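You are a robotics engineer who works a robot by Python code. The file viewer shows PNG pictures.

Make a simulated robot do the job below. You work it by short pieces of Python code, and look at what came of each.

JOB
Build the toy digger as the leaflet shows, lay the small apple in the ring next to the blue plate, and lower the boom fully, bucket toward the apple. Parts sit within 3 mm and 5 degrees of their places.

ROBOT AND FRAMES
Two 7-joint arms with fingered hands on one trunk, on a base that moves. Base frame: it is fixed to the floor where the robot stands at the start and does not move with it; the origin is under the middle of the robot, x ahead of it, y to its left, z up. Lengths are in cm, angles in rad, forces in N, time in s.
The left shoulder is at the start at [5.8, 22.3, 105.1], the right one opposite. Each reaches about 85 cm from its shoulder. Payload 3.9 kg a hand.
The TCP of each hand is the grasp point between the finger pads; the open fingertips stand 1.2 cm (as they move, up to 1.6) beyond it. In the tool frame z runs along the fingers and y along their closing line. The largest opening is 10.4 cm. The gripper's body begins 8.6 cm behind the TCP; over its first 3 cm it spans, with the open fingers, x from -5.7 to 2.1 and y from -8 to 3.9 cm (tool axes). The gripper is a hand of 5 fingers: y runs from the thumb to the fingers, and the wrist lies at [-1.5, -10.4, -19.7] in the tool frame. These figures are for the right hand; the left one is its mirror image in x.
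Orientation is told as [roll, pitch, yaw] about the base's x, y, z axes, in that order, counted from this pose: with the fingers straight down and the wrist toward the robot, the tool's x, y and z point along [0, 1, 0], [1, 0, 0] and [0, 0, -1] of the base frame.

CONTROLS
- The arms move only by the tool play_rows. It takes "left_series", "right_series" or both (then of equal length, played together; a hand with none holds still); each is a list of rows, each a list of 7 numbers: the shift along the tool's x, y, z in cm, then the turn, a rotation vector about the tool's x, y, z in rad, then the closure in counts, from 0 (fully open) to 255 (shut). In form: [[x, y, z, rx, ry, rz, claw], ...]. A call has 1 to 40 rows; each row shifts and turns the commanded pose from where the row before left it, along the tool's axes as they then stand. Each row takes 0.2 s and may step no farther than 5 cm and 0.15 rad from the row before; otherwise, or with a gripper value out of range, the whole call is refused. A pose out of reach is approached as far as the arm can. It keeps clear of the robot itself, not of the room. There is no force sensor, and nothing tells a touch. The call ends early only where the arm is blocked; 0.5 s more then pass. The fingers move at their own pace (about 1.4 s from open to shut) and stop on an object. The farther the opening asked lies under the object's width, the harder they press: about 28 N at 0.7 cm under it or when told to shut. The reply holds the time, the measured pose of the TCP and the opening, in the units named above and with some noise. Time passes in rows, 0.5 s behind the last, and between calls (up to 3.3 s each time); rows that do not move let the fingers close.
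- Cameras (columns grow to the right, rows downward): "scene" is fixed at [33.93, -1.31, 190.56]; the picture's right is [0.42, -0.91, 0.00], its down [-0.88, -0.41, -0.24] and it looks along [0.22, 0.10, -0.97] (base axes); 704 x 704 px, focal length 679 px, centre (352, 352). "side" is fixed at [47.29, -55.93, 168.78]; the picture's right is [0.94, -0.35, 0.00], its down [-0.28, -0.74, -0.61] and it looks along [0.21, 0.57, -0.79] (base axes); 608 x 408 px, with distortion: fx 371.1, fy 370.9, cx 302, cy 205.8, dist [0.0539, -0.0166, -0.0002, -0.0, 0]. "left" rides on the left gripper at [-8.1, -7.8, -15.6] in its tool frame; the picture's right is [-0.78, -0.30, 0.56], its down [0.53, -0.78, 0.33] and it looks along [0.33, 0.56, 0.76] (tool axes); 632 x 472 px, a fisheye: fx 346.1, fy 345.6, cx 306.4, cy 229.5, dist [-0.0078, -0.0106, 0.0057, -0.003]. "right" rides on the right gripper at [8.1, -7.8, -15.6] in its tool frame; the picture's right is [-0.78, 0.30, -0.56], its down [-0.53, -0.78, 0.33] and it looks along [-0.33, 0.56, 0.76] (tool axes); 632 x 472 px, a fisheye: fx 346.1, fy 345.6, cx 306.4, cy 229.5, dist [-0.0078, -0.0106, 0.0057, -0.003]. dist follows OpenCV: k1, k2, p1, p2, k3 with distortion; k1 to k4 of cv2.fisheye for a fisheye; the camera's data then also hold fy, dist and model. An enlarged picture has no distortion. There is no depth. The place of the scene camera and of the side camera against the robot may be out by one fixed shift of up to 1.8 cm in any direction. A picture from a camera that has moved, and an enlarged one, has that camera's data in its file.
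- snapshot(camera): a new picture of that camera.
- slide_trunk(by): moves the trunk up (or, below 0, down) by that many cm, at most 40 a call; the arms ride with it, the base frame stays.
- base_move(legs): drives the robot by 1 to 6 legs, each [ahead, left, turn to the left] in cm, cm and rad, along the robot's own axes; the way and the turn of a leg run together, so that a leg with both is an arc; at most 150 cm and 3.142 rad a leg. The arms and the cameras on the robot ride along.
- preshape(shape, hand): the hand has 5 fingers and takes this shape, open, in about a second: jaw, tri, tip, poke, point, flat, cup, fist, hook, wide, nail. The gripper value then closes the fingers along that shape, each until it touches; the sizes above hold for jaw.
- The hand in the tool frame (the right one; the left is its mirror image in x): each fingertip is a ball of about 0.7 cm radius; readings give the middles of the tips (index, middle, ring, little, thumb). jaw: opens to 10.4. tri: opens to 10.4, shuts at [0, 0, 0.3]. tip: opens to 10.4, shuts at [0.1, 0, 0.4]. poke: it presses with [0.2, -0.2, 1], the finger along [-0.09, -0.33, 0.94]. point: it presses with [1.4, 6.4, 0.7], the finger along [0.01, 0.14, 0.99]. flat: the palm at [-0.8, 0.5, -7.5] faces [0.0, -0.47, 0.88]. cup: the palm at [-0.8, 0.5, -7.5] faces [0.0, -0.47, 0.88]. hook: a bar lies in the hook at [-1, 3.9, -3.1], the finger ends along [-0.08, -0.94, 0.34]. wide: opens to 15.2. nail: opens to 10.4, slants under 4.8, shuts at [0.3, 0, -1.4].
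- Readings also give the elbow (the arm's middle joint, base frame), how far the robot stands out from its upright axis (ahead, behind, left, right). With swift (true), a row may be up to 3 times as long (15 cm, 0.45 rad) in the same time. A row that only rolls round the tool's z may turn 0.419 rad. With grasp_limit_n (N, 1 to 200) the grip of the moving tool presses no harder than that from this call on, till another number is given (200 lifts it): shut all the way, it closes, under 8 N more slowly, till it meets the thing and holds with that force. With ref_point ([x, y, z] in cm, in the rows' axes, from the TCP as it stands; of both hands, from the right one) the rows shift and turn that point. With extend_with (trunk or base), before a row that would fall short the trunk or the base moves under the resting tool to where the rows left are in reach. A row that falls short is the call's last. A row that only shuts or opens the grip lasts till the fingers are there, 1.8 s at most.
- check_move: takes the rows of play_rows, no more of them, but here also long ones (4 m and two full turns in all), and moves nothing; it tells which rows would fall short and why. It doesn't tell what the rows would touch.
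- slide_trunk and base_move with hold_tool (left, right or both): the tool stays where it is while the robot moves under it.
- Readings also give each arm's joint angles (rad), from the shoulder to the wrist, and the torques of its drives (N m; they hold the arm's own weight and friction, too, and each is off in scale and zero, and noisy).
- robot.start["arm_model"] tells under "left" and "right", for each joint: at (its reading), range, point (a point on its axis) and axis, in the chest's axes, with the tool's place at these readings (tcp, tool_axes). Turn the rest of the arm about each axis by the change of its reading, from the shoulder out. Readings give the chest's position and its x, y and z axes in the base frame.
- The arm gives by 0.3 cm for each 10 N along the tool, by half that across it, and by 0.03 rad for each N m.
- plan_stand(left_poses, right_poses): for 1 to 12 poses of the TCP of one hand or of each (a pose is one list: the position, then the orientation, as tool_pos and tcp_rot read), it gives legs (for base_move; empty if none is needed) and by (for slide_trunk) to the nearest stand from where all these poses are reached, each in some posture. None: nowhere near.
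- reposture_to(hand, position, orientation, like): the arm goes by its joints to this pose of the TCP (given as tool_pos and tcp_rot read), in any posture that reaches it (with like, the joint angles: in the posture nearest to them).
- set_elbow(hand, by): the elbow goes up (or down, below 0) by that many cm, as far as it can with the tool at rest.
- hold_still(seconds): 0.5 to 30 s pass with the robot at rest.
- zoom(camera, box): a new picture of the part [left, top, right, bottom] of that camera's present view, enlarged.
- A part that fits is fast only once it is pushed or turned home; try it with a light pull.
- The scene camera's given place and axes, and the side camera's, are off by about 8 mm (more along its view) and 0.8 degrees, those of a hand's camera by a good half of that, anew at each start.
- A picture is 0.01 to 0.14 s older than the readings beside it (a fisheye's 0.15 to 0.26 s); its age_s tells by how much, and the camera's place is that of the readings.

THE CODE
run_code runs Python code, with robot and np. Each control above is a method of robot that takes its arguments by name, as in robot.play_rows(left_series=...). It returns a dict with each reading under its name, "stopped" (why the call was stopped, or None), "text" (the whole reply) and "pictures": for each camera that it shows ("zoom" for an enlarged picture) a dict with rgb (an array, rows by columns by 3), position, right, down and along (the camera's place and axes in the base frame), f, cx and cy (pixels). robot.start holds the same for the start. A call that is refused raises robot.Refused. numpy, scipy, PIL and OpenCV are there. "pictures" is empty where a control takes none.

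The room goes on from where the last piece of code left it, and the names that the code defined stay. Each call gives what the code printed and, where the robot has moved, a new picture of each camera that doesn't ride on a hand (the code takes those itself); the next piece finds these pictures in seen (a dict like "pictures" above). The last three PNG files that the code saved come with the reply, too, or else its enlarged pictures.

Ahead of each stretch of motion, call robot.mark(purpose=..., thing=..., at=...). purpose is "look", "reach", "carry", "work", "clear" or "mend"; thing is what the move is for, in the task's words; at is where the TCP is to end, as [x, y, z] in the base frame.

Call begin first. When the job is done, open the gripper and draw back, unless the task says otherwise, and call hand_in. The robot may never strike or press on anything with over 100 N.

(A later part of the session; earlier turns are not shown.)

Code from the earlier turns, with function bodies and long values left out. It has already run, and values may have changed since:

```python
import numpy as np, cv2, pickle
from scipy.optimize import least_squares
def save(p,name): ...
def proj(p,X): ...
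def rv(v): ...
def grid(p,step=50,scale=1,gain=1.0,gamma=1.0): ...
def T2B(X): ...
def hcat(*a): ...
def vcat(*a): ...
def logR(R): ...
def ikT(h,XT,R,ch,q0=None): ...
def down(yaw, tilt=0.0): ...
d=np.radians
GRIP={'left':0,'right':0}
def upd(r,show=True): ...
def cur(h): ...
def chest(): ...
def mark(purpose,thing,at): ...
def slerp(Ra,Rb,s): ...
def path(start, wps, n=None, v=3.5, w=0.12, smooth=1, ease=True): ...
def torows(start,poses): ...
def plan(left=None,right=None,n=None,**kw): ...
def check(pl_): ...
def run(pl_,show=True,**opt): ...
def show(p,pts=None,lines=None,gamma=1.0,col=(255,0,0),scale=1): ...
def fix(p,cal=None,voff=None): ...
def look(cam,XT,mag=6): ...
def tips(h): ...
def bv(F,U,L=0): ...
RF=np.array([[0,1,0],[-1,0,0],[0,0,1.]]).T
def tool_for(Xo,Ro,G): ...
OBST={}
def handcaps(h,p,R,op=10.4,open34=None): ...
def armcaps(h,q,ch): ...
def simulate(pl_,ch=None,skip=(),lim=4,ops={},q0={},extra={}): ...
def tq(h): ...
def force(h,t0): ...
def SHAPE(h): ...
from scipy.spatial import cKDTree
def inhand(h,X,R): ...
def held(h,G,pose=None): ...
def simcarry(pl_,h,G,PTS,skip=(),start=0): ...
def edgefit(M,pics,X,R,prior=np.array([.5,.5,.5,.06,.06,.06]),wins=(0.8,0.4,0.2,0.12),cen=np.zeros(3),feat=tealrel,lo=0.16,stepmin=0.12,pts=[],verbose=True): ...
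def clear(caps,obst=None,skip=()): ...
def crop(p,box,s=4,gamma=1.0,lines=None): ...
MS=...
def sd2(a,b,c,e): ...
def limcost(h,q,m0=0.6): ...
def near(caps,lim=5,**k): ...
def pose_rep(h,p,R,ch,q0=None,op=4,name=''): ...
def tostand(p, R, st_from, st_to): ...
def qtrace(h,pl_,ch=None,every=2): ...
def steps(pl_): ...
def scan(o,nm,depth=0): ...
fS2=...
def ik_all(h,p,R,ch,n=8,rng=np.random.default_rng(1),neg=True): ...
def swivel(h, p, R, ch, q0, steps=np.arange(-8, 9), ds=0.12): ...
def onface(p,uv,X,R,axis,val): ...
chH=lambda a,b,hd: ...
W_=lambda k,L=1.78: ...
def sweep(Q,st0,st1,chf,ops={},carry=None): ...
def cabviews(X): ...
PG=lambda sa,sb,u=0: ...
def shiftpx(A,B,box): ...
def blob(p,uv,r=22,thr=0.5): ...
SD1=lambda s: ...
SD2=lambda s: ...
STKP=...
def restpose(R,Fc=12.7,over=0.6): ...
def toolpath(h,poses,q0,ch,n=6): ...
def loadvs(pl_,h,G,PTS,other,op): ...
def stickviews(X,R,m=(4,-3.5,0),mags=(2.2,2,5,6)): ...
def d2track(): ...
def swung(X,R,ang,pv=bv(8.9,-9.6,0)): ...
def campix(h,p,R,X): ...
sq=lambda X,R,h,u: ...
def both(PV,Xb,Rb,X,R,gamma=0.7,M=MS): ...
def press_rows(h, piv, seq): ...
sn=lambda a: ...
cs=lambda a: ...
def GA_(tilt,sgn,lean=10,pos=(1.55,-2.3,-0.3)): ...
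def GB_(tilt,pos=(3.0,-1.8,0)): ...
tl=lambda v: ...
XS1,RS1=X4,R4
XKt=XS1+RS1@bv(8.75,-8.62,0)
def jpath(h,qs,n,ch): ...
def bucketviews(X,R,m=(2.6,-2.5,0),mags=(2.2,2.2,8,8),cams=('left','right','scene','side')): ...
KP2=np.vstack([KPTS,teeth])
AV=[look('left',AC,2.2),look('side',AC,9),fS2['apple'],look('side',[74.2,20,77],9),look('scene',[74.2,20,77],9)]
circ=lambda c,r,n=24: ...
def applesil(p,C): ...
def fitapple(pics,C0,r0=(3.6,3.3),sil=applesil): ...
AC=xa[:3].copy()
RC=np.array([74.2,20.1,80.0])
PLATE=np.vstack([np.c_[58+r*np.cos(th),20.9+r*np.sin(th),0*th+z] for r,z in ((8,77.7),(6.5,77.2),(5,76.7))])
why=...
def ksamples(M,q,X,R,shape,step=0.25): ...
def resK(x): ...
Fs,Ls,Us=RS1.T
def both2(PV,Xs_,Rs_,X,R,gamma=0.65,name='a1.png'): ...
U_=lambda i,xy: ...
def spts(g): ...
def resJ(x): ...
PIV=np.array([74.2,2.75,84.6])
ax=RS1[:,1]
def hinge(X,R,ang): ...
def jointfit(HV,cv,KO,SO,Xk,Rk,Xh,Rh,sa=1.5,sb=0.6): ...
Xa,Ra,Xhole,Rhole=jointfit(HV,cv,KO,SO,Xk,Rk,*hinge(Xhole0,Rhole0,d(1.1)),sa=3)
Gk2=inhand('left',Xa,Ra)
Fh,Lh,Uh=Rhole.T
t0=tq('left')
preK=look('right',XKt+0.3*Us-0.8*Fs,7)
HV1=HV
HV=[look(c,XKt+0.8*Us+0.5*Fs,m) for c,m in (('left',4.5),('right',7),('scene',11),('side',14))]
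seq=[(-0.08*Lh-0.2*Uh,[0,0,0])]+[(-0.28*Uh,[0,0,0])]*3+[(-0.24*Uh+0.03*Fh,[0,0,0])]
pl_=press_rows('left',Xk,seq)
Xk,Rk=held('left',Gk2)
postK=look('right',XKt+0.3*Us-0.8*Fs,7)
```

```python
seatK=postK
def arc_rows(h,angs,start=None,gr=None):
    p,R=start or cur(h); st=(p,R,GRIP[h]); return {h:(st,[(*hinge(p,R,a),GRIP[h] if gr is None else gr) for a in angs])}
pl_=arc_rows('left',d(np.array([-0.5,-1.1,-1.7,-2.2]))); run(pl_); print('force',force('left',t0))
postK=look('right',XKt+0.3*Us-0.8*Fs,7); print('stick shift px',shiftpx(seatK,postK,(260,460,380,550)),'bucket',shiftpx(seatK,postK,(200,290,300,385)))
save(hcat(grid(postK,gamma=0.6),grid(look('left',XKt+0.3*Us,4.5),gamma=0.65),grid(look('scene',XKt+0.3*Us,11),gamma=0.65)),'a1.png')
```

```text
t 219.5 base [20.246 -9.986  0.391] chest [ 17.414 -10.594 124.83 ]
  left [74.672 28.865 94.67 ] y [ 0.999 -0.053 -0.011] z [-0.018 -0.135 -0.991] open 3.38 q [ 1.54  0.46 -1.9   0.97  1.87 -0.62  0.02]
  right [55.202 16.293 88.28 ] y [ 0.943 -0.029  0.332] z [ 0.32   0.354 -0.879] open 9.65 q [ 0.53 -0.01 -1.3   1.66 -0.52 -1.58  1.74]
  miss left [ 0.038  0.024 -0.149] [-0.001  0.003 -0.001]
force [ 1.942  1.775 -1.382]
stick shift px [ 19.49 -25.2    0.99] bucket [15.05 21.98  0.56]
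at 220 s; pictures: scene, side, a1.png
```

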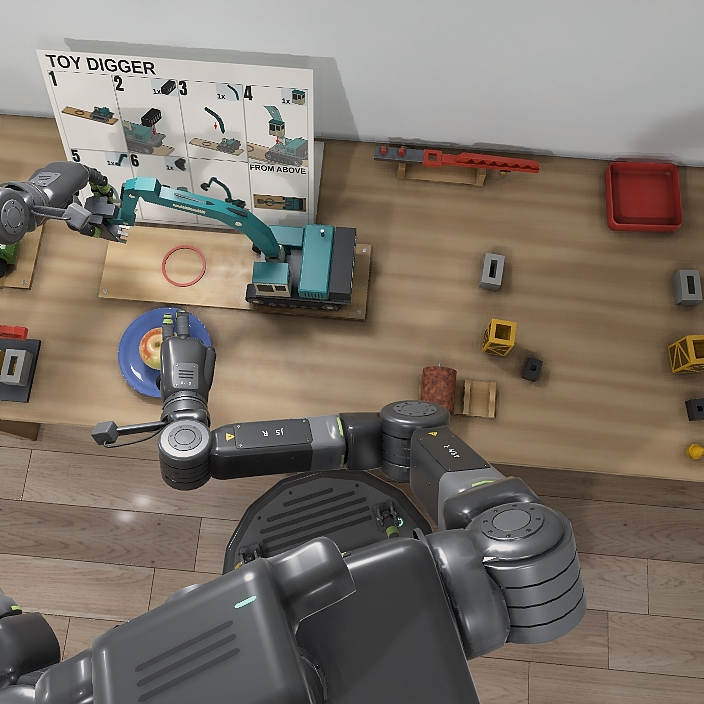

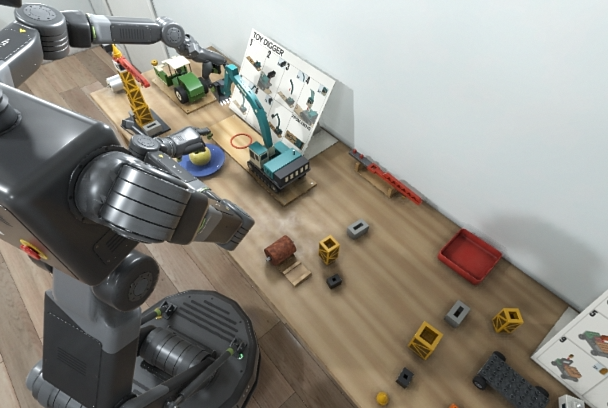

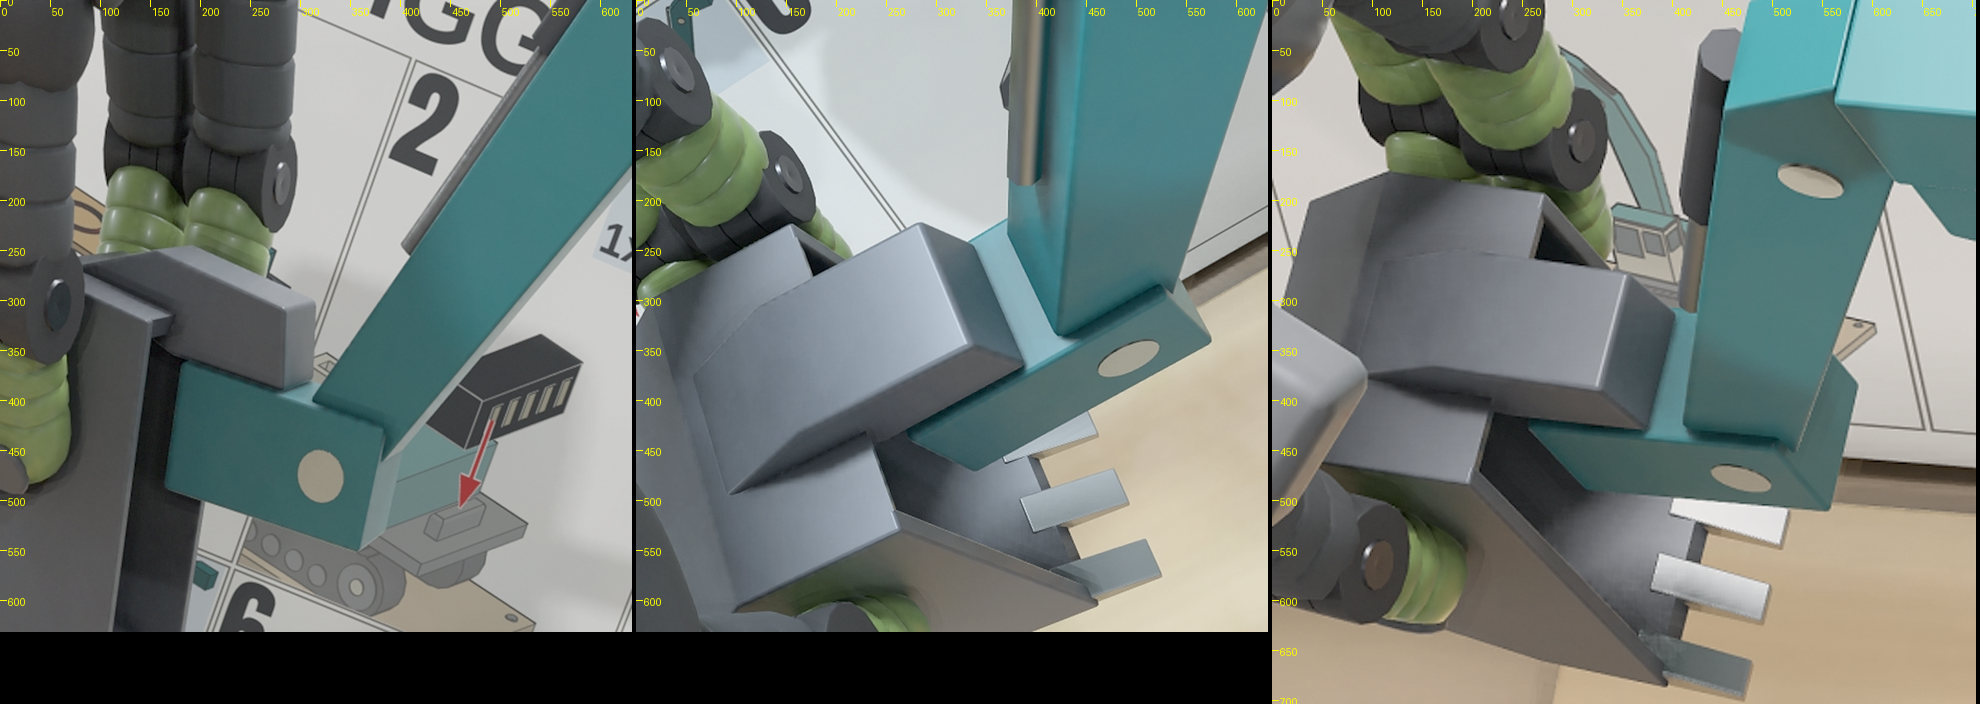

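```python
XS2,RS2=hinge(XS1,RS1,d(1.6))
V=[look(c,XS2+RS2@bv(3,-3,0),m) for c,m in (('left',1.6),('right',3),('scene',6),('side',7))]
XS2,RS2=edgefit(MS,V,XS2,RS2,cen=bv(4,-3.5,0),wins=(0.4,0.2,0.12),prior=np.array([.5,.5,.5,.003,.003,.003])); print(XS2,np.degrees(logR(RF.T@RS2)))
XK2=XS2+RS2@bv(8.75,-8.62,0)
OBST['stick']=XS2+STKP@RS2.T; OBST['bucket']=XK2+KP2@RS2.T; OBST['boom0']=OBST.pop('boom'); B0=OBST.pop('boom0'); OBST['boom']=PIV+(B0-PIV)@rv(ax*d(2.1)).T
OB2={k:v for k,v in OBST.items() if k in('crane','leaflet','digger','cab','boom','stick','bucket')}
SH0=SHAPE; SHAPE=lambda h:'jaw' if h=='right' else SH0(h)
ch=chest()
for yaw in (-5,5,15,25):
  for pit in (5,10,15):
    for til in (15,22,28):
        R=down(d(yaw))@rv([0,d(til),0])@rv([-d(pit),0,0]); p=RC-R@np.array([-0.4,0,0.0]); sc=99
        for off in (0,np.array([0,0,1.5]),-3*R[:,2],-5.5*R[:,2]):
            c=clear(handcaps('right',p+off,R,9.3),OB2); k=min(c,key=lambda k:c[k][0])
            if c[k][0]<sc: sc=c[k][0]; why=(k,c[k][1])
        q,e,m,el=ikT('right',p,R,ch,np.array([.8,-.1,-1.2,.9,-.3,-1.,1.8])); ca=clear(armcaps('right',q,ch),OB2); k=min(ca,key=lambda k:ca[k][0])
        if sc>2.2: print(yaw,pit,til,round(sc,1),why,'e %.1f m %.2f'%(e,m),q.round(1),k,round(ca[k][0],1),'low',round(min(min(a[2],b[2])-r for n,a,b,r in handcaps('right',p,R,9.3))-76.85,1))
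SHAPE=SH0
```

```text
fit shift [ 0.071 -0.15   0.085] turn deg [0.235 0.088 0.721] [('left', 82, 0.108), ('right', 117, 0.021), ('scene', 120, 0.027), ('side', 126, 0.034)]
   sd [0.011 0.009 0.014] [0.072 0.153 0.235]
[ 74.307  17.828 104.905] [-0.282  3.97  -1.1  ]
-5 5 15 3.5 ('leaflet', 'middletip') e 0.0 m 0.16 [ 1.  -0.2 -1.3  0.6  0.1 -1.   1.7] boom 6.2 low 1.7
-5 5 22 3.5 ('leaflet', 'middletip') e 0.0 m 0.25 [ 0.9 -0.2 -1.2  0.7  0.  -0.9  1.8] boom 6.3 low 1.8
-5 5 28 3.3 ('boom', 'palm') e 0.0 m 0.30 [ 0.8 -0.1 -1.1  0.8 -0.1 -0.9  1.9] cab 5.9 low 1.5
-5 10 15 3.8 ('leaflet', 'middletip') e 0.0 m 0.14 [ 0.9 -0.3 -1.3  0.6 -0.  -1.   1.8] boom 8.0 low 1.3
-5 10 22 3.7 ('leaflet', 'middletip') e 0.0 m 0.22 [ 0.9 -0.2 -1.2  0.7 -0.1 -1.   1.9] cab 7.9 low 1.4
-5 10 28 3.7 ('leaflet', 'ringtip') e 0.0 m 0.27 [ 0.8 -0.1 -1.1  0.8 -0.2 -0.9  2. ] cab 6.6 low 1.5
-5 15 15 4.0 ('stick', 'palm') e 0.0 m 0.11 [ 0.9 -0.3 -1.3  0.5 -0.2 -1.   1.9] boom 9.8 low 0.8
-5 15 22 4.0 ('leaflet', 'middletip') e 0.0 m 0.19 [ 0.8 -0.2 -1.2  0.7 -0.3 -1.   2. ] cab 8.6 low 0.9
-5 15 28 3.8 ('cab', 'palm') e 0.0 m 0.23 [ 0.8 -0.2 -1.2  0.7 -0.4 -1.   2.1] cab 7.5 low 1.1
5 5 15 3.0 ('boom', 'flange') e 0.0 m 0.25 [ 0.9 -0.2 -1.3  0.7  0.1 -0.9  1.6] boom 4.9 low 1.7
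5 5 22 2.8 ('boom', 'flange') e 0.0 m 0.32 [ 0.9 -0.1 -1.2  0.8  0.1 -0.8  1.6] boom 4.7 low 1.8
5 5 28 2.3 ('boom', 'palm') e 0.0 m 0.36 [ 0.8 -0.  -1.1  0.8  0.  -0.8  1.7] cab 4.0 low 1.5
5 10 15 3.6 ('leaflet', 'ringtip') e 0.0 m 0.24 [ 0.9 -0.2 -1.3  0.7 -0.  -0.9  1.7] boom 6.8 low 1.3
5 10 22 3.4 ('leaflet', 'ringtip') e 0.0 m 0.30 [ 0.8 -0.1 -1.2  0.8 -0.1 -0.9  1.7] cab 5.8 low 1.4
5 10 28 2.9 ('boom', 'palm') e 0.0 m 0.34 [ 0.8 -0.1 -1.1  0.9 -0.1 -0.8  1.8] cab 4.4 low 1.5
5 15 15 3.8 ('leaflet', 'ringtip') e 0.0 m 0.23 [ 0.9 -0.2 -1.2  0.7 -0.2 -0.9  1.8] cab 7.8 low 0.8
5 15 22 3.7 ('leaflet', 'ringtip') e 0.0 m 0.29 [ 0.8 -0.1 -1.2  0.8 -0.3 -0.9  1.8] cab 6.3 low 0.9
5 15 28 3.4 ('boom', 'palm') e 0.0 m 0.33 [ 0.8 -0.1 -1.2  0.9 -0.3 -0.8  1.9] cab 5.0 low 1.1
15 10 15 3.3 ('leaflet', 'ringtip') e 0.0 m 0.32 [ 0.9 -0.1 -1.2  0.8  0.  -0.8  1.5] boom 5.1 low 1.3
15 10 22 2.6 ('boom', 'palm') e 0.0 m 0.37 [ 0.8 -0.  -1.2  0.9  0.  -0.7  1.5] cab 3.9 low 1.4
15 15 15 3.6 ('leaflet', 'ringtip') e 0.0 m 0.32 [ 0.8 -0.1 -1.2  0.8 -0.1 -0.8  1.6] cab 5.6 low 0.8
15 15 22 3.4 ('boom', 'palm') e 0.0 m 0.37 [ 0.8 -0.  -1.2  0.9 -0.1 -0.7  1.7] cab 4.0 low 0.9
25 15 15 3.0 ('boom', 'palm') e 0.0 m 0.39 [ 0.9 -0.  -1.3  0.9  0.  -0.7  1.4] cab 3.6 low 0.8
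at 220 s; pictures: 1333_zoom.png, 1335_zoom.png, 1337_zoom.png
```

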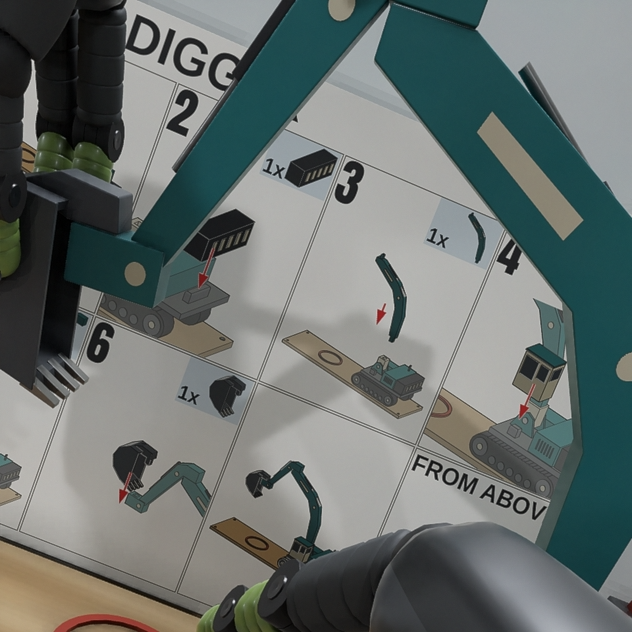

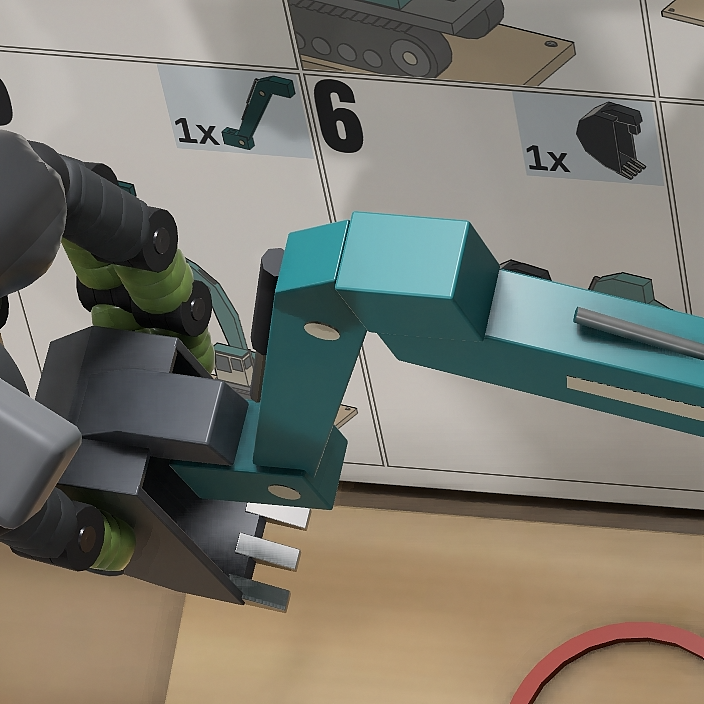

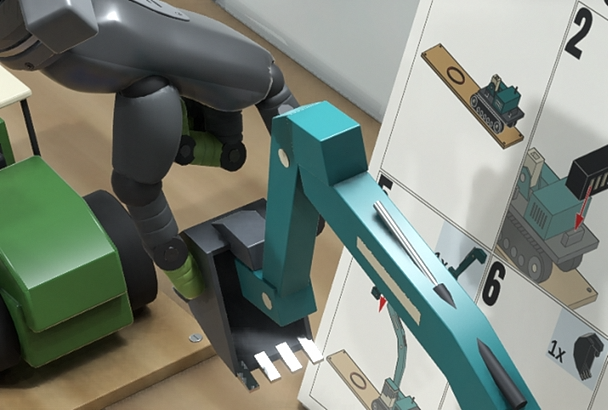

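```python
pl,Rl=cur('left'); pe,Re=hinge(pl,Rl,d(0.55))
top=XS2+RS2@bv(0,2.0,0); print(top)
RPk=down(0); pWl=top+np.array([0,-0.3,4.2]); 
g0=GRIP['left']
P2=path((pe,Re,95),[(pe-5.0*Re[:,2],Re,85),(np.array([74.5,25.5,107.3]),slerp(Re,RPk,0.7),95),(pWl,RPk,120)],v=2.8,w=0.1)
pl_={'left':((pl,Rl,255),[(pe,Re,255),(pe,Re,95)]+P2)}
simulate({'left':((pl,Rl,95),P2)},lim=6); steps(pl_)
mark('clear','bucket',pWl)
run(pl_)
postK2=look('right',XKt+0.3*Us-0.8*Fs,7); print('stick shift px',shiftpx(postK,postK2,(270,440,390,530)),'bucket',shiftpx(postK,postK2,(230,270,315,385)))
save(hcat(grid(postK2,gamma=0.6),grid(look('left',XKt+0.3*Us,4.5),gamma=0.65),grid(look('scene',XKt+0.3*Us,11),gamma=0.65)),'a1.png')
```

```text
[ 74.299  17.967 106.9  ]
sim left 11 rows err 0.00 margin 0.78 [ 1.55  0.38 -1.34  1.32  1.16 -1.23  0.57] elbow [ 37.  33. 125.]
  near: {('left', 'crane'): (5.6, 'fore', 0), ('left', 'stick'): (2.6, 'indextip', 0), ('left', 'bucket'): (0.7, 'thumb', 0), ('left', 'boom'): (3.7, 'indextip', 8)} arm-arm (np.float64(13.4), 'elbow', 'cam', 1)
left 13 max step 2.47 cm 0.030 rad
t 223.7 base [20.246 -9.986  0.393] chest [ 17.304 -10.659 124.53 ]
  left [ 74.419  17.558 111.18 ] y [ 1.     0.    -0.003] z [-0.003  0.006 -1.   ] open 5.37 q [ 1.98  0.32 -2.04  1.32  1.64 -0.82  0.65]
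  right [55.161 16.469 88.12 ] y [ 0.943 -0.029  0.332] z [ 0.32   0.354 -0.879] open 9.65 q [ 0.54 -0.01 -1.31  1.66 -0.51 -1.6   1.74]
  miss left [ 0.121 -0.108  0.08 ] [0.006 0.003 0.   ]
stick shift px [ -3.34 -11.98   0.94] bucket [ -3.55 -11.23   0.92]
at 224 s; pictures: scene, side, a1.png
```

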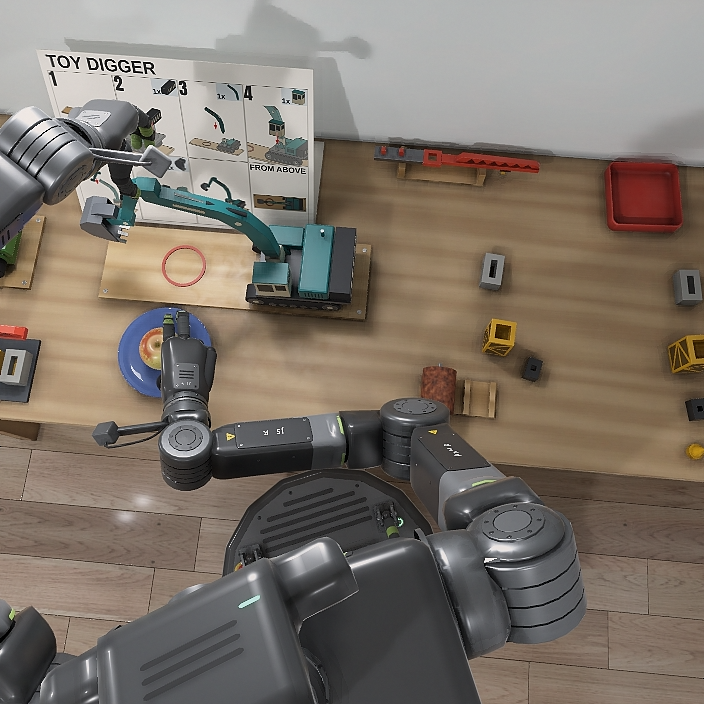

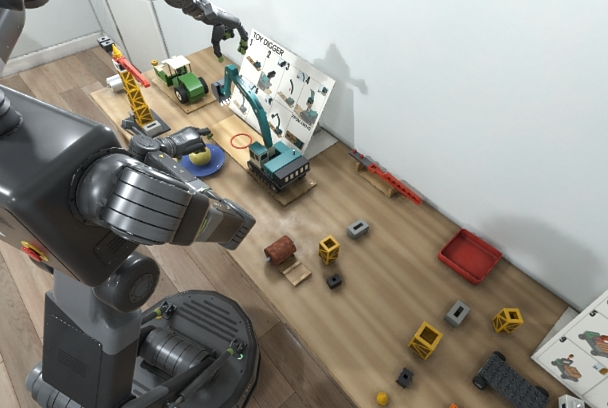

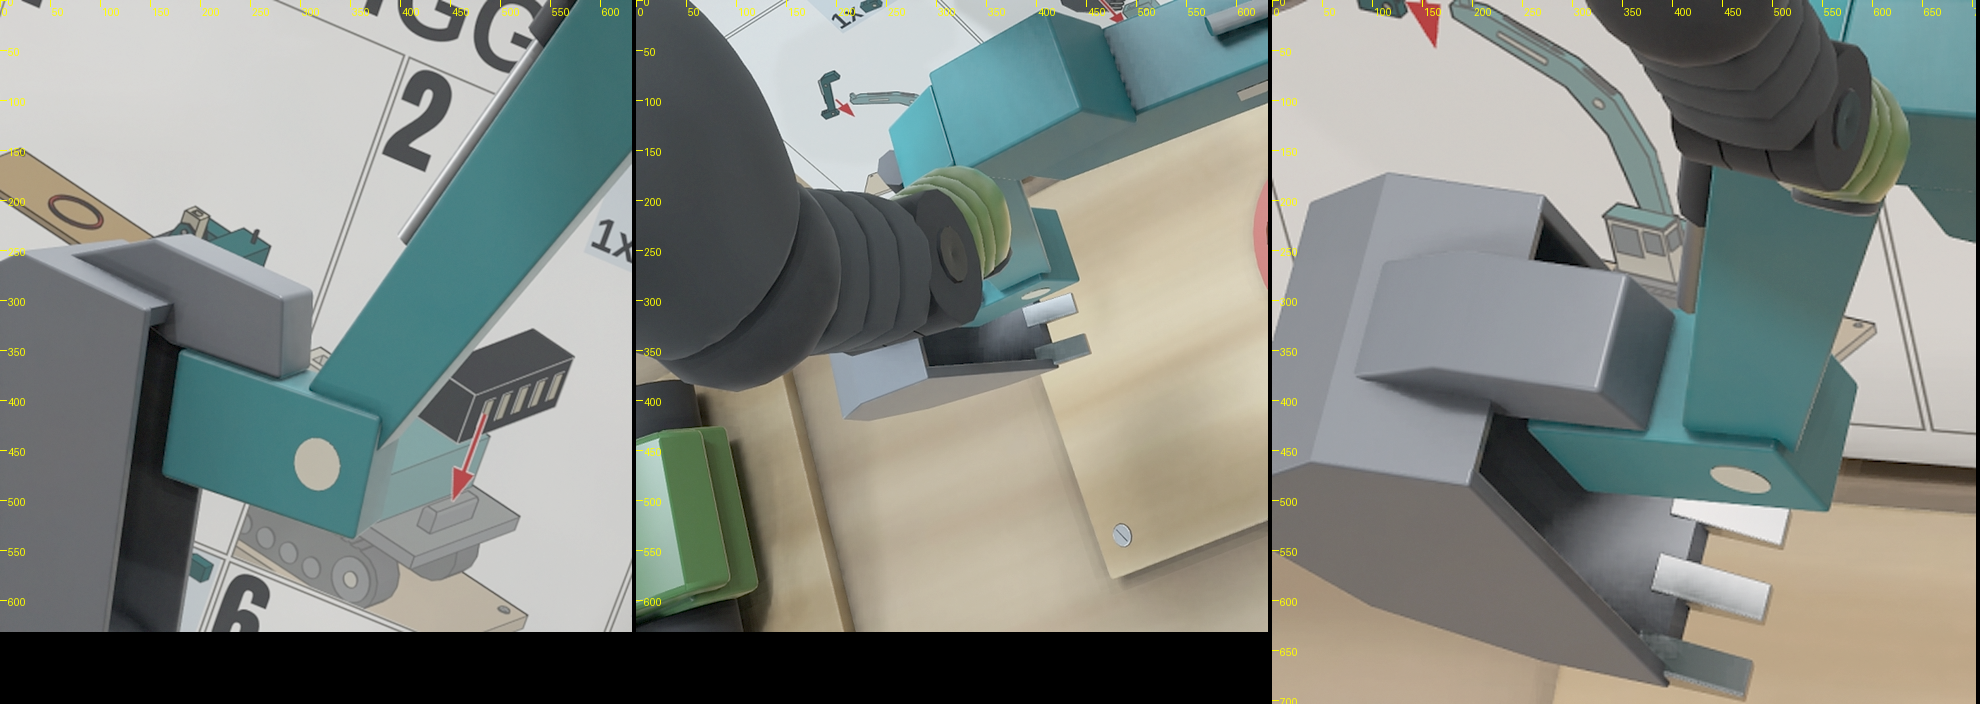

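```python
z=lambda c,b:robot.zoom(camera=c,box=b)['pictures']['zoom']
a=z('side',[380,260,608,408]); b=z('side',[60,20,260,160]); c=robot.start['pictures']['scene']; e=robot.start['pictures']['side']
save(vcat(hcat(a['rgb'],b['rgb'],e['rgb']),hcat(c['rgb'],robot.snapshot(camera='left')['pictures']['left']['rgb'],robot.snapshot(camera='right')['pictures']['right']['rgb'])),'a1.png')
```

```text
at 224 s; pictures: a1.png
```

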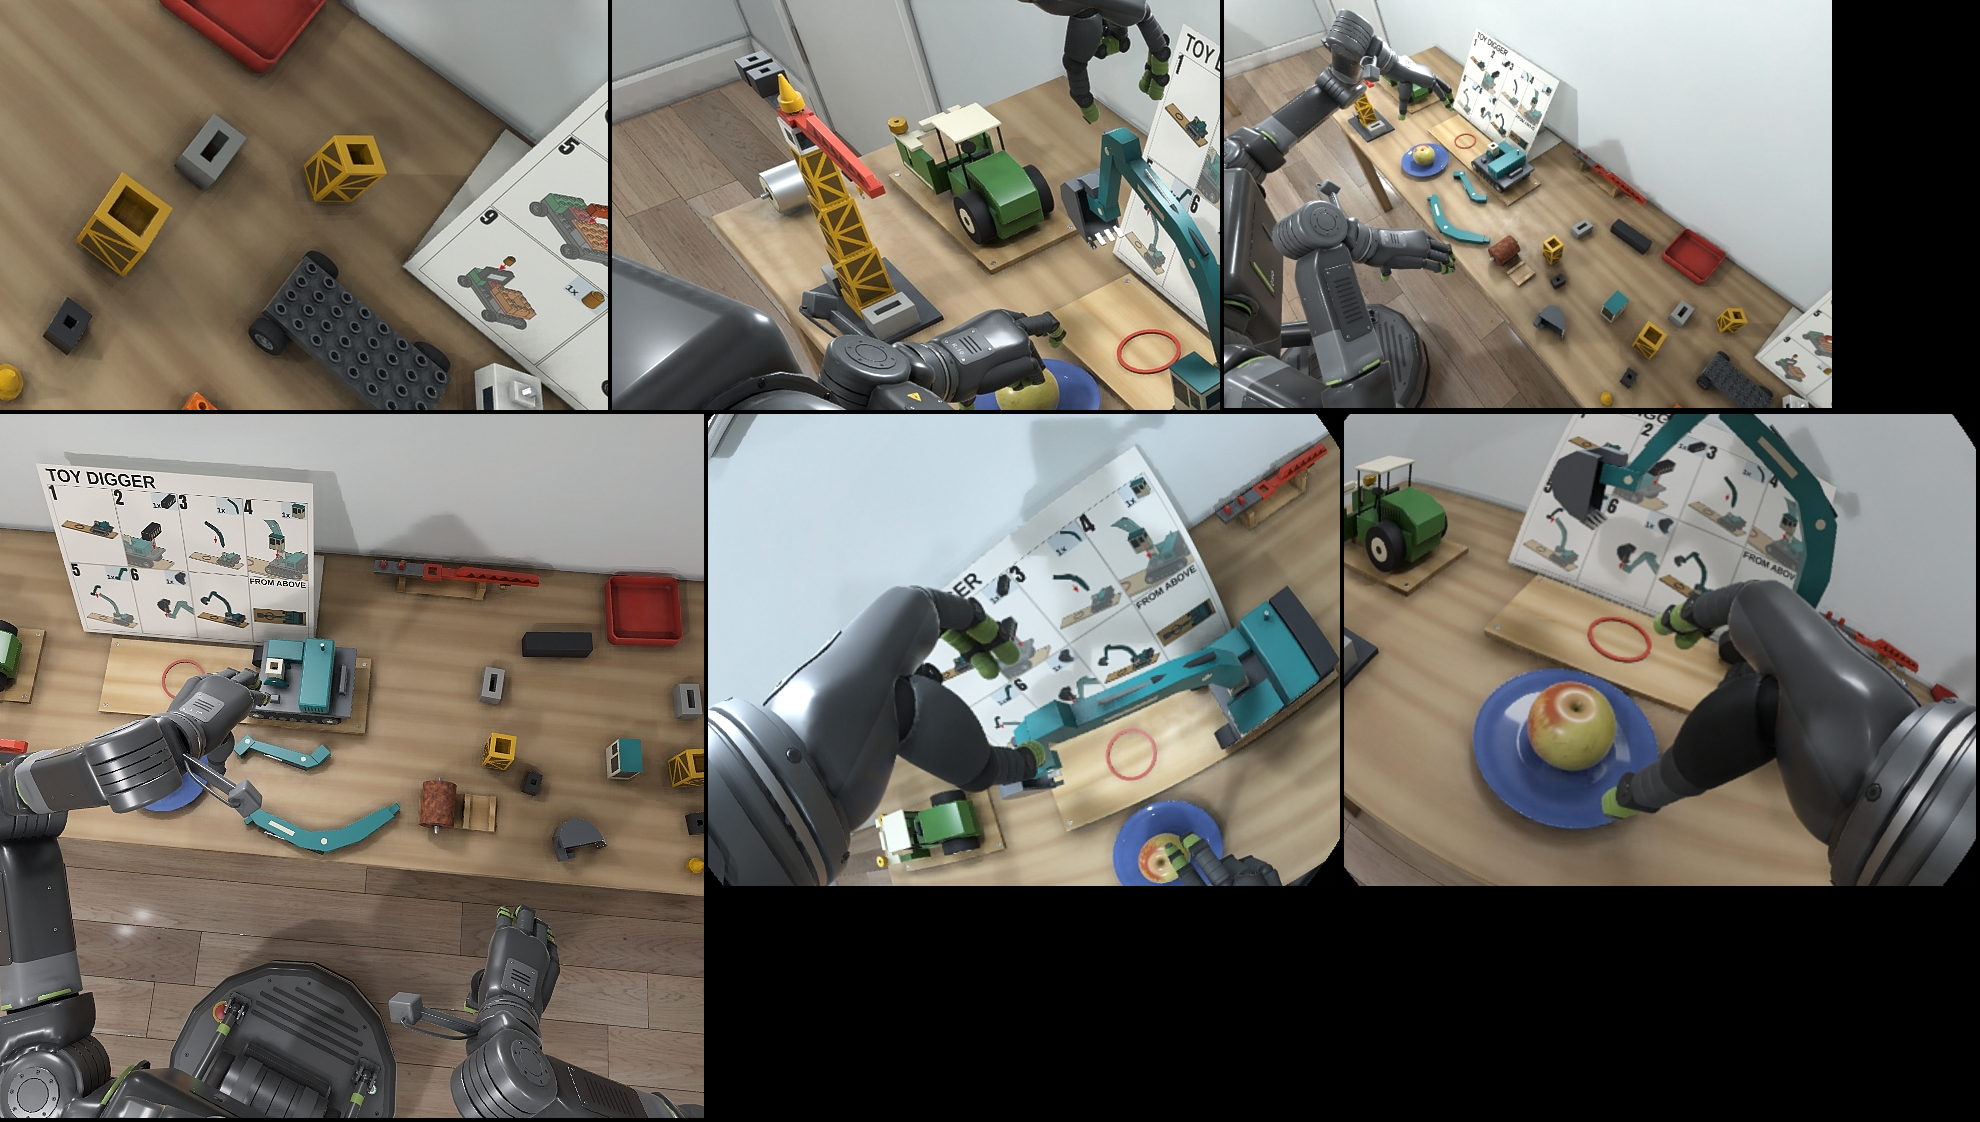

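```python
def ringfit(pics,C0):
    out=[]
    for p in pics:
        q=fix(p); im=cv2.GaussianBlur(p['rgb'].astype(np.float32),(0,0),1.0); red=(im[...,0]-im[...,1])/(im.sum(2)+1); P=[]
        for t in np.linspace(0,2*np.pi,36,endpoint=False):
            rs=np.arange(2.8,4.6,0.02); W=np.c_[C0[0]+rs*np.cos(t),C0[1]+rs*np.sin(t),0*rs+C0[2]]; g=proj(q,T2B(W)).astype(np.float32)
            v=cv2.remap(red,g[None,:,0].copy(),g[None,:,1].copy(),cv2.INTER_LINEAR)[0]; k=v>(v.max()+np.median(v))/2
            if v.max()-np.median(v)>0.05: P.append(W[k].mean(0)[:2])
        P=np.array(P); s=least_squares(lambda x:np.linalg.norm(P-x[:2],axis=1)-x[2],[*C0[:2],3.6],loss='soft_l1',f_scale=.05); print(p['cam'],len(P),s.x); out.append(s.x)
    return np.mean(out,0)
RV=[look(c,[74.2,20,77],m) for c,m in (('left',4),('right',4),('scene',9),('side',10))]
xr=ringfit(RV,np.array([74.2,20.05,77.0])); print(xr)
pa_=look('right',AC,2.5); xa2=fitapple([pa_,AV[0],AV[2],fS2['appleD']],AC)
save(hcat(show(RV[1],None,circ([*xr[:2],77.0],xr[2])),show(pa_,None,circ(xa2[:3],xa2[3]))),'a1.png')
```

```text
left 36 [74.276 19.802  3.638]
right 36 [74.064 20.123  3.645]
scene 36 [74.128 20.05   3.661]
side 36 [74.196 20.049  3.631]
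[74.166 20.006  3.644]
[58.132 20.894 79.539  3.57   3.347] [41, 48, 48, 48] 0.029152973980405283
at 224 s; pictures: a1.png
```

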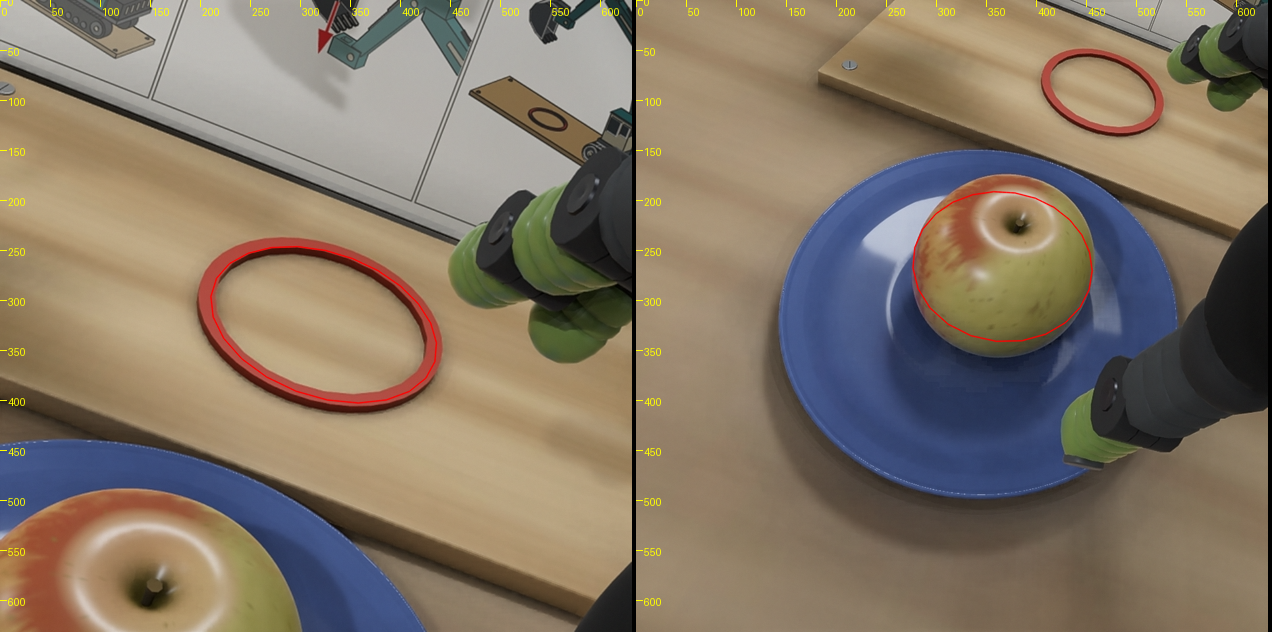

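```python
AC=np.array([58.12,20.88,79.57]); RC=np.array([74.17,20.05,80.0])
RAp=down(d(3))@rv([0,d(21),0])@rv([-d(10),0,0]); oA=np.array([-0.35,0,0.0]); pA=AC-RAp@oA
mark('reach','small apple',pA)
r=robot.preshape(shape='jaw',hand='right'); upd(r,False); GRIP['right']=0
u=np.random.default_rng(0).normal(size=(1500,3)); u/=np.linalg.norm(u,axis=1)[:,None]; APTS=u*np.array([3.56,3.56,3.3])
pl_=plan(right=[(pA-4.0*RAp[:,2],RAp,10),(pA,RAp,22,1.4)],v=2.0,w=0.08); simulate(pl_,skip=('apple',),extra={'plate':PLATE,'ap':AC+APTS}); steps(pl_)
print(robot.check_move(right_series=torows(*pl_['right']))['text'])
```

```text
sim right 8 rows err 0.00 margin 0.27 [ 0.57 -0.13 -1.22  1.23 -0.36 -1.27  1.81] elbow [ 43. -17.  98.]
  near: {('right', 'crane'): (8.2, 'cam', 7), ('right', 'table'): (1.7, 'thumbtip', 7), ('right', 'plate'): (1.0, 'thumbtip', 7), ('right', 'ap'): (0.8, 'thumb', 7)} arm-arm (np.float64(19.9), 'thumbtip', 'palm', 0)
right 8 max step 1.90 cm 0.054 rad
every row is in reach
right fingertips at the last pose, as now bent (base frame): [[51.9, 42.7, 80.6], [52.9, 41.3, 80.0], [53.6, 39.8, 79.8], [53.6, 37.7, 80.8], [41.6, 38.2, 78.7]]
at 226 s; pictures: scene, side
```

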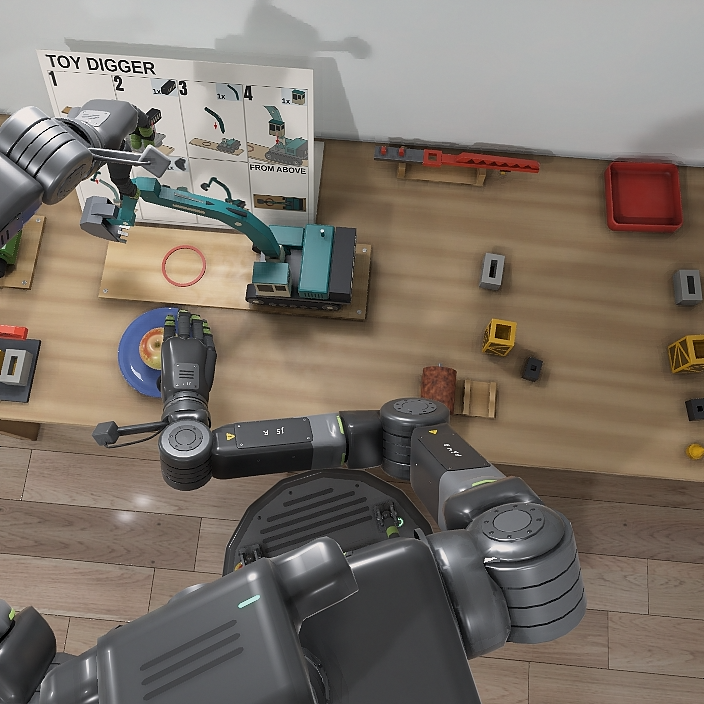

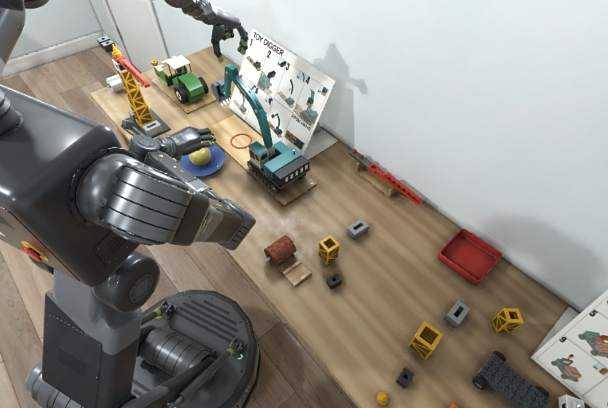

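```python
rows=torows(*pl_['right'])+[[0,0,0,0,0,0,255]]
r=robot.play_rows(right_series=rows,grasp_limit_n=10); GRIP['right']=255; upd(r)
print(np.array(r['right_fingertips'])); print([np.linalg.norm(t-AC).round(2) for t in tips('right')], cur('right')[0]-pA)
GV=[look('right',AC,2.2),look('left',AC,4),look('side',AC,9)]
save(hcat(*[show(p,None,circ(AC,3.56)) for p in GV]),'a1.png')
```

```text
t 231.3 base [20.246 -9.986  0.393] chest [ 17.378 -10.633 124.62 ]
  left [ 74.325  17.647 111.16 ] y [ 1.     0.    -0.003] z [-0.003  0.004 -1.   ] open 5.39 q [ 1.98  0.33 -2.04  1.32  1.64 -0.82  0.65]
  right [58.033 21.043 79.77 ] y [ 0.986 -0.006  0.166] z [ 0.157  0.363 -0.918] open 6.37 q [ 0.77 -0.08 -1.51  1.24 -0.13 -1.33  2.04]
[[ 0.63  3.9   0.4 ]
 [-1.09  3.95  0.39]
 [-2.69  3.45  0.  ]
 [-4.29  3.58 -1.16]
 [-0.02 -3.9   0.25]]
[np.float64(3.95), np.float64(4.0), np.float64(4.2), np.float64(5.53), np.float64(3.96)] [-0.07  -0.163  0.075]
at 231 s; pictures: scene, side, a1.png
```

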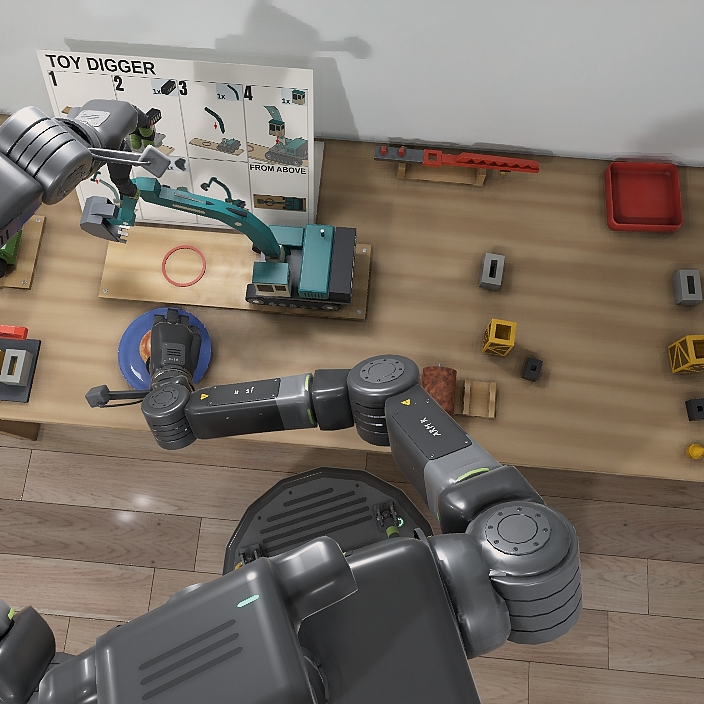

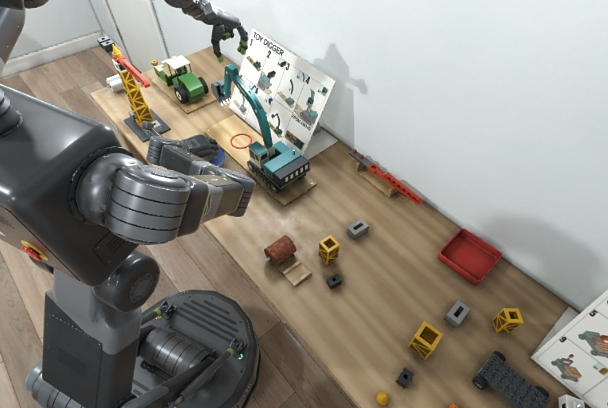

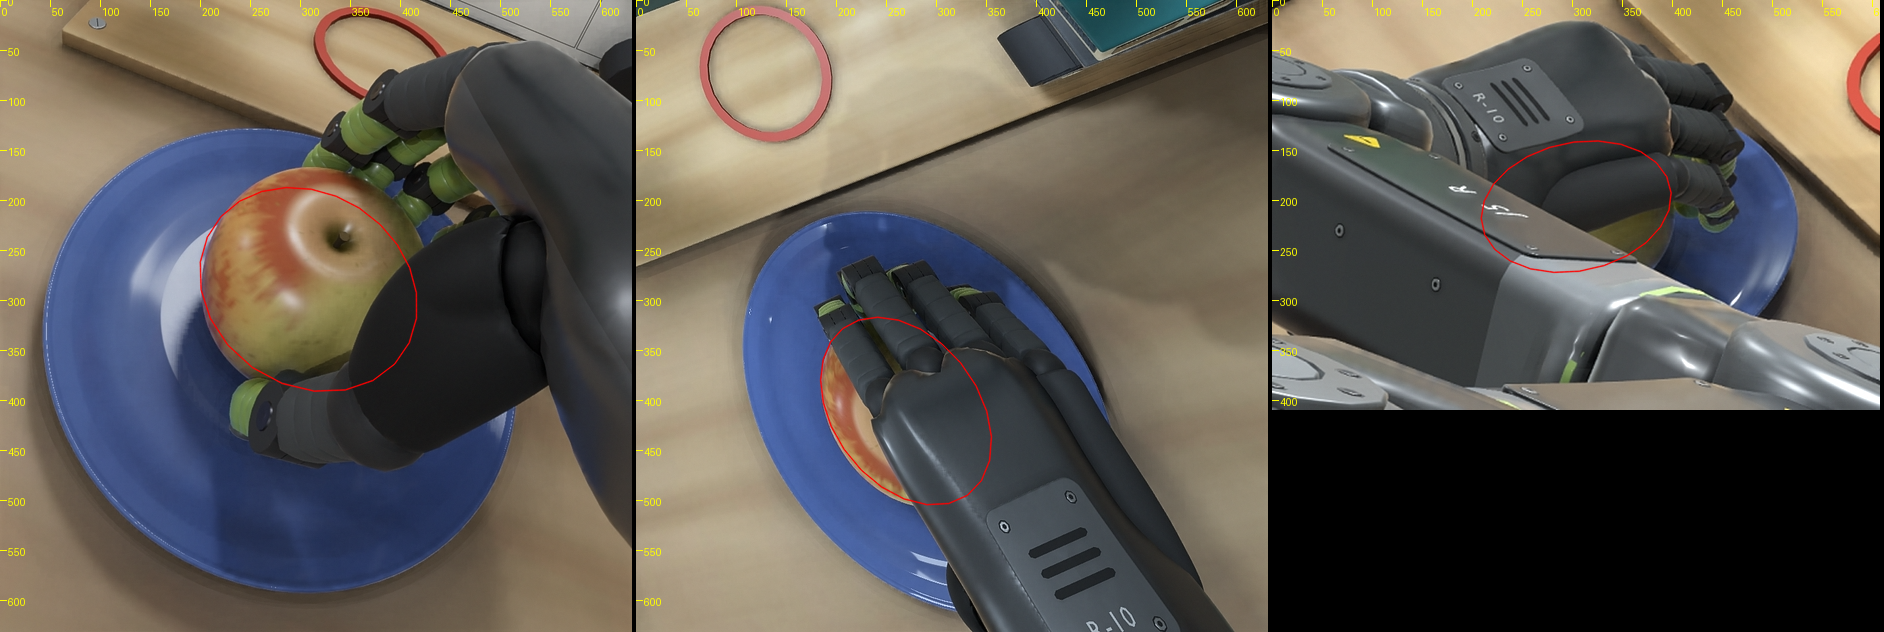

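```python
Ga=inhand('right',AC,np.eye(3)); pr,Rr=cur('right'); off=pr-AC
OBST.pop('apple',None)
wp=[(pr+np.array([0.5,0,2.6]),Rr,255,1.3),(AC+off+np.array([8.5,-0.5,2.7]),Rr),(RC+off+np.array([-0.3,0,1.7]),Rr),(RC+off+np.array([0,0,0.45]),Rr,255,1.8)]
pl_=plan(right=wp,v=2.2,w=0.08); simulate(pl_,ops={'right':7.1},extra={'plate':PLATE},lim=7); simcarry(pl_,'right',Ga,APTS,start=2); steps(pl_); qtrace('right',pl_); check(pl_)
print([round(float(cKDTree(PLATE).query(p-off+APTS)[0].min()),1) for p,_,_ in pl_['right'][1]])
```

```text
sim right 12 rows err 0.00 margin 0.31 [ 0.87 -0.09 -1.22  0.83 -0.07 -0.92  1.76] elbow [ 51. -16. 104.]
  near: {('right', 'crane'): (6.2, 'cam', 4), ('right', 'leaflet'): (4.5, 'ringtip', 11), ('right', 'digger'): (5.8, 'little', 11), ('right', 'cab'): (5.4, 'flange', 11), ('right', 'stick'): (5.2, 'palm', 8), ('right', 'bucket'): (5.6, 'index', 7), ('right', 'boom'): (6.6, 'flange', 10), ('right', 'table'): (2.5, 'thumbtip', 0), ('right', 'plate'): (2.0, 'thumbtip', 0)} arm-arm (np.float64(11.5), 'thumbtip', 'wrist', 9)
  load near: {'table': (1.1, 11)}
right 12 max step 2.06 cm 0.000 rad
0 [58. 21. 80.] [ 0.66 -0.09 -1.34  1.25 -0.26 -1.31  1.9 ] m 0.31 e 0.00 [ 46. -18.  99.]
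2 [60. 21. 82.] [ 0.69 -0.08 -1.31  1.29 -0.22 -1.32  1.85] m 0.32 e 0.00 [ 47. -18. 100.]
4 [64. 21. 82.] [ 0.73 -0.06 -1.27  1.22 -0.18 -1.25  1.81] m 0.34 e 0.00 [ 48. -18. 101.]
6 [68. 20. 82.] [ 0.78 -0.05 -1.24  1.12 -0.13 -1.15  1.78] m 0.35 e 0.00 [ 50. -18. 102.]
8 [72. 20. 82.] [ 0.84 -0.06 -1.22  0.98 -0.08 -1.03  1.75] m 0.34 e 0.00 [ 51. -17. 103.]
10 [74. 20. 81.] [ 0.87 -0.09 -1.22  0.86 -0.07 -0.93  1.75] m 0.32 e 0.00 [ 51. -16. 104.]
11 [74. 20. 81.] [ 0.87 -0.09 -1.22  0.83 -0.07 -0.92  1.76] m 0.31 e 0.00 [ 51. -16. 104.]
every row is in reach
right fingertips at the last pose, as now bent (base frame): [[65.7, 47.0, 81.2], [66.5, 45.6, 80.6], [66.6, 43.9, 80.3], [67.3, 42.1, 80.8], [58.7, 43.8, 79.7]]
[2.4, 2.8, 2.8, 2.4, 1.8, 1.3, 1.5, 2.4, 3.7, 4.8, 5.2, 5.1]
at 231 s; pictures: scene, side
```

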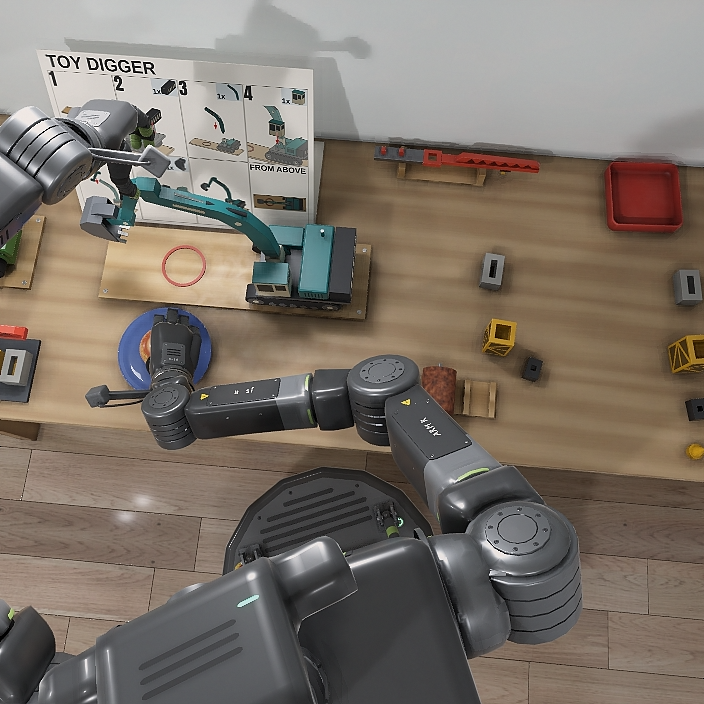

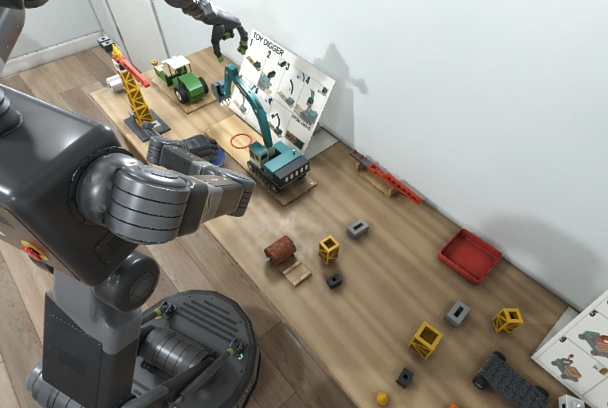

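```python
wp=[(pr+np.array([0.5,0,2.8]),Rr,255,1.3),(AC+off+np.array([8.5,-0.6,3.0]),Rr),(RC+off+np.array([-0.3,0,1.8]),Rr),(RC+off+np.array([0,0,0.5]),Rr,255,1.8)]
pl_=plan(right=wp,v=2.2,w=0.08)
mark('carry','small apple',RC+off)
run(pl_); Ah=held('right',Ga)[0]; print(Ah,Ah-RC); t0r=tq('right')
GV=[look('right',Ah,2.4),look('left',Ah,4),look('side',Ah,9),look('scene',Ah,8)]
ims=[show(p,None,circ(Ah,3.56)+circ([*RC[:2],77.0],3.64),gamma=0.8) for p in GV]
save(vcat(hcat(ims[0],ims[1]),hcat(ims[2],ims[3])),'a1.png')
```

```text
t 234.2 base [20.246 -9.986  0.391] chest [ 17.497 -10.657 124.63 ]
  left [ 74.343  17.64  111.17 ] y [ 1.     0.    -0.003] z [-0.003  0.006 -1.   ] open 5.39 q [ 1.98  0.33 -2.04  1.32  1.64 -0.82  0.65]
  right [74.236 20.296 80.63 ] y [ 0.986 -0.004  0.164] z [ 0.155  0.365 -0.918] open 6.2 q [ 0.96 -0.06 -1.44  0.85  0.07 -0.93  1.89]
  miss right [ 0.153  0.083 -0.07 ] [0.001 0.002 0.002]
[74.323 20.133 80.43 ] [0.153 0.083 0.43 ]
at 234 s; pictures: scene, side, a1.png
```

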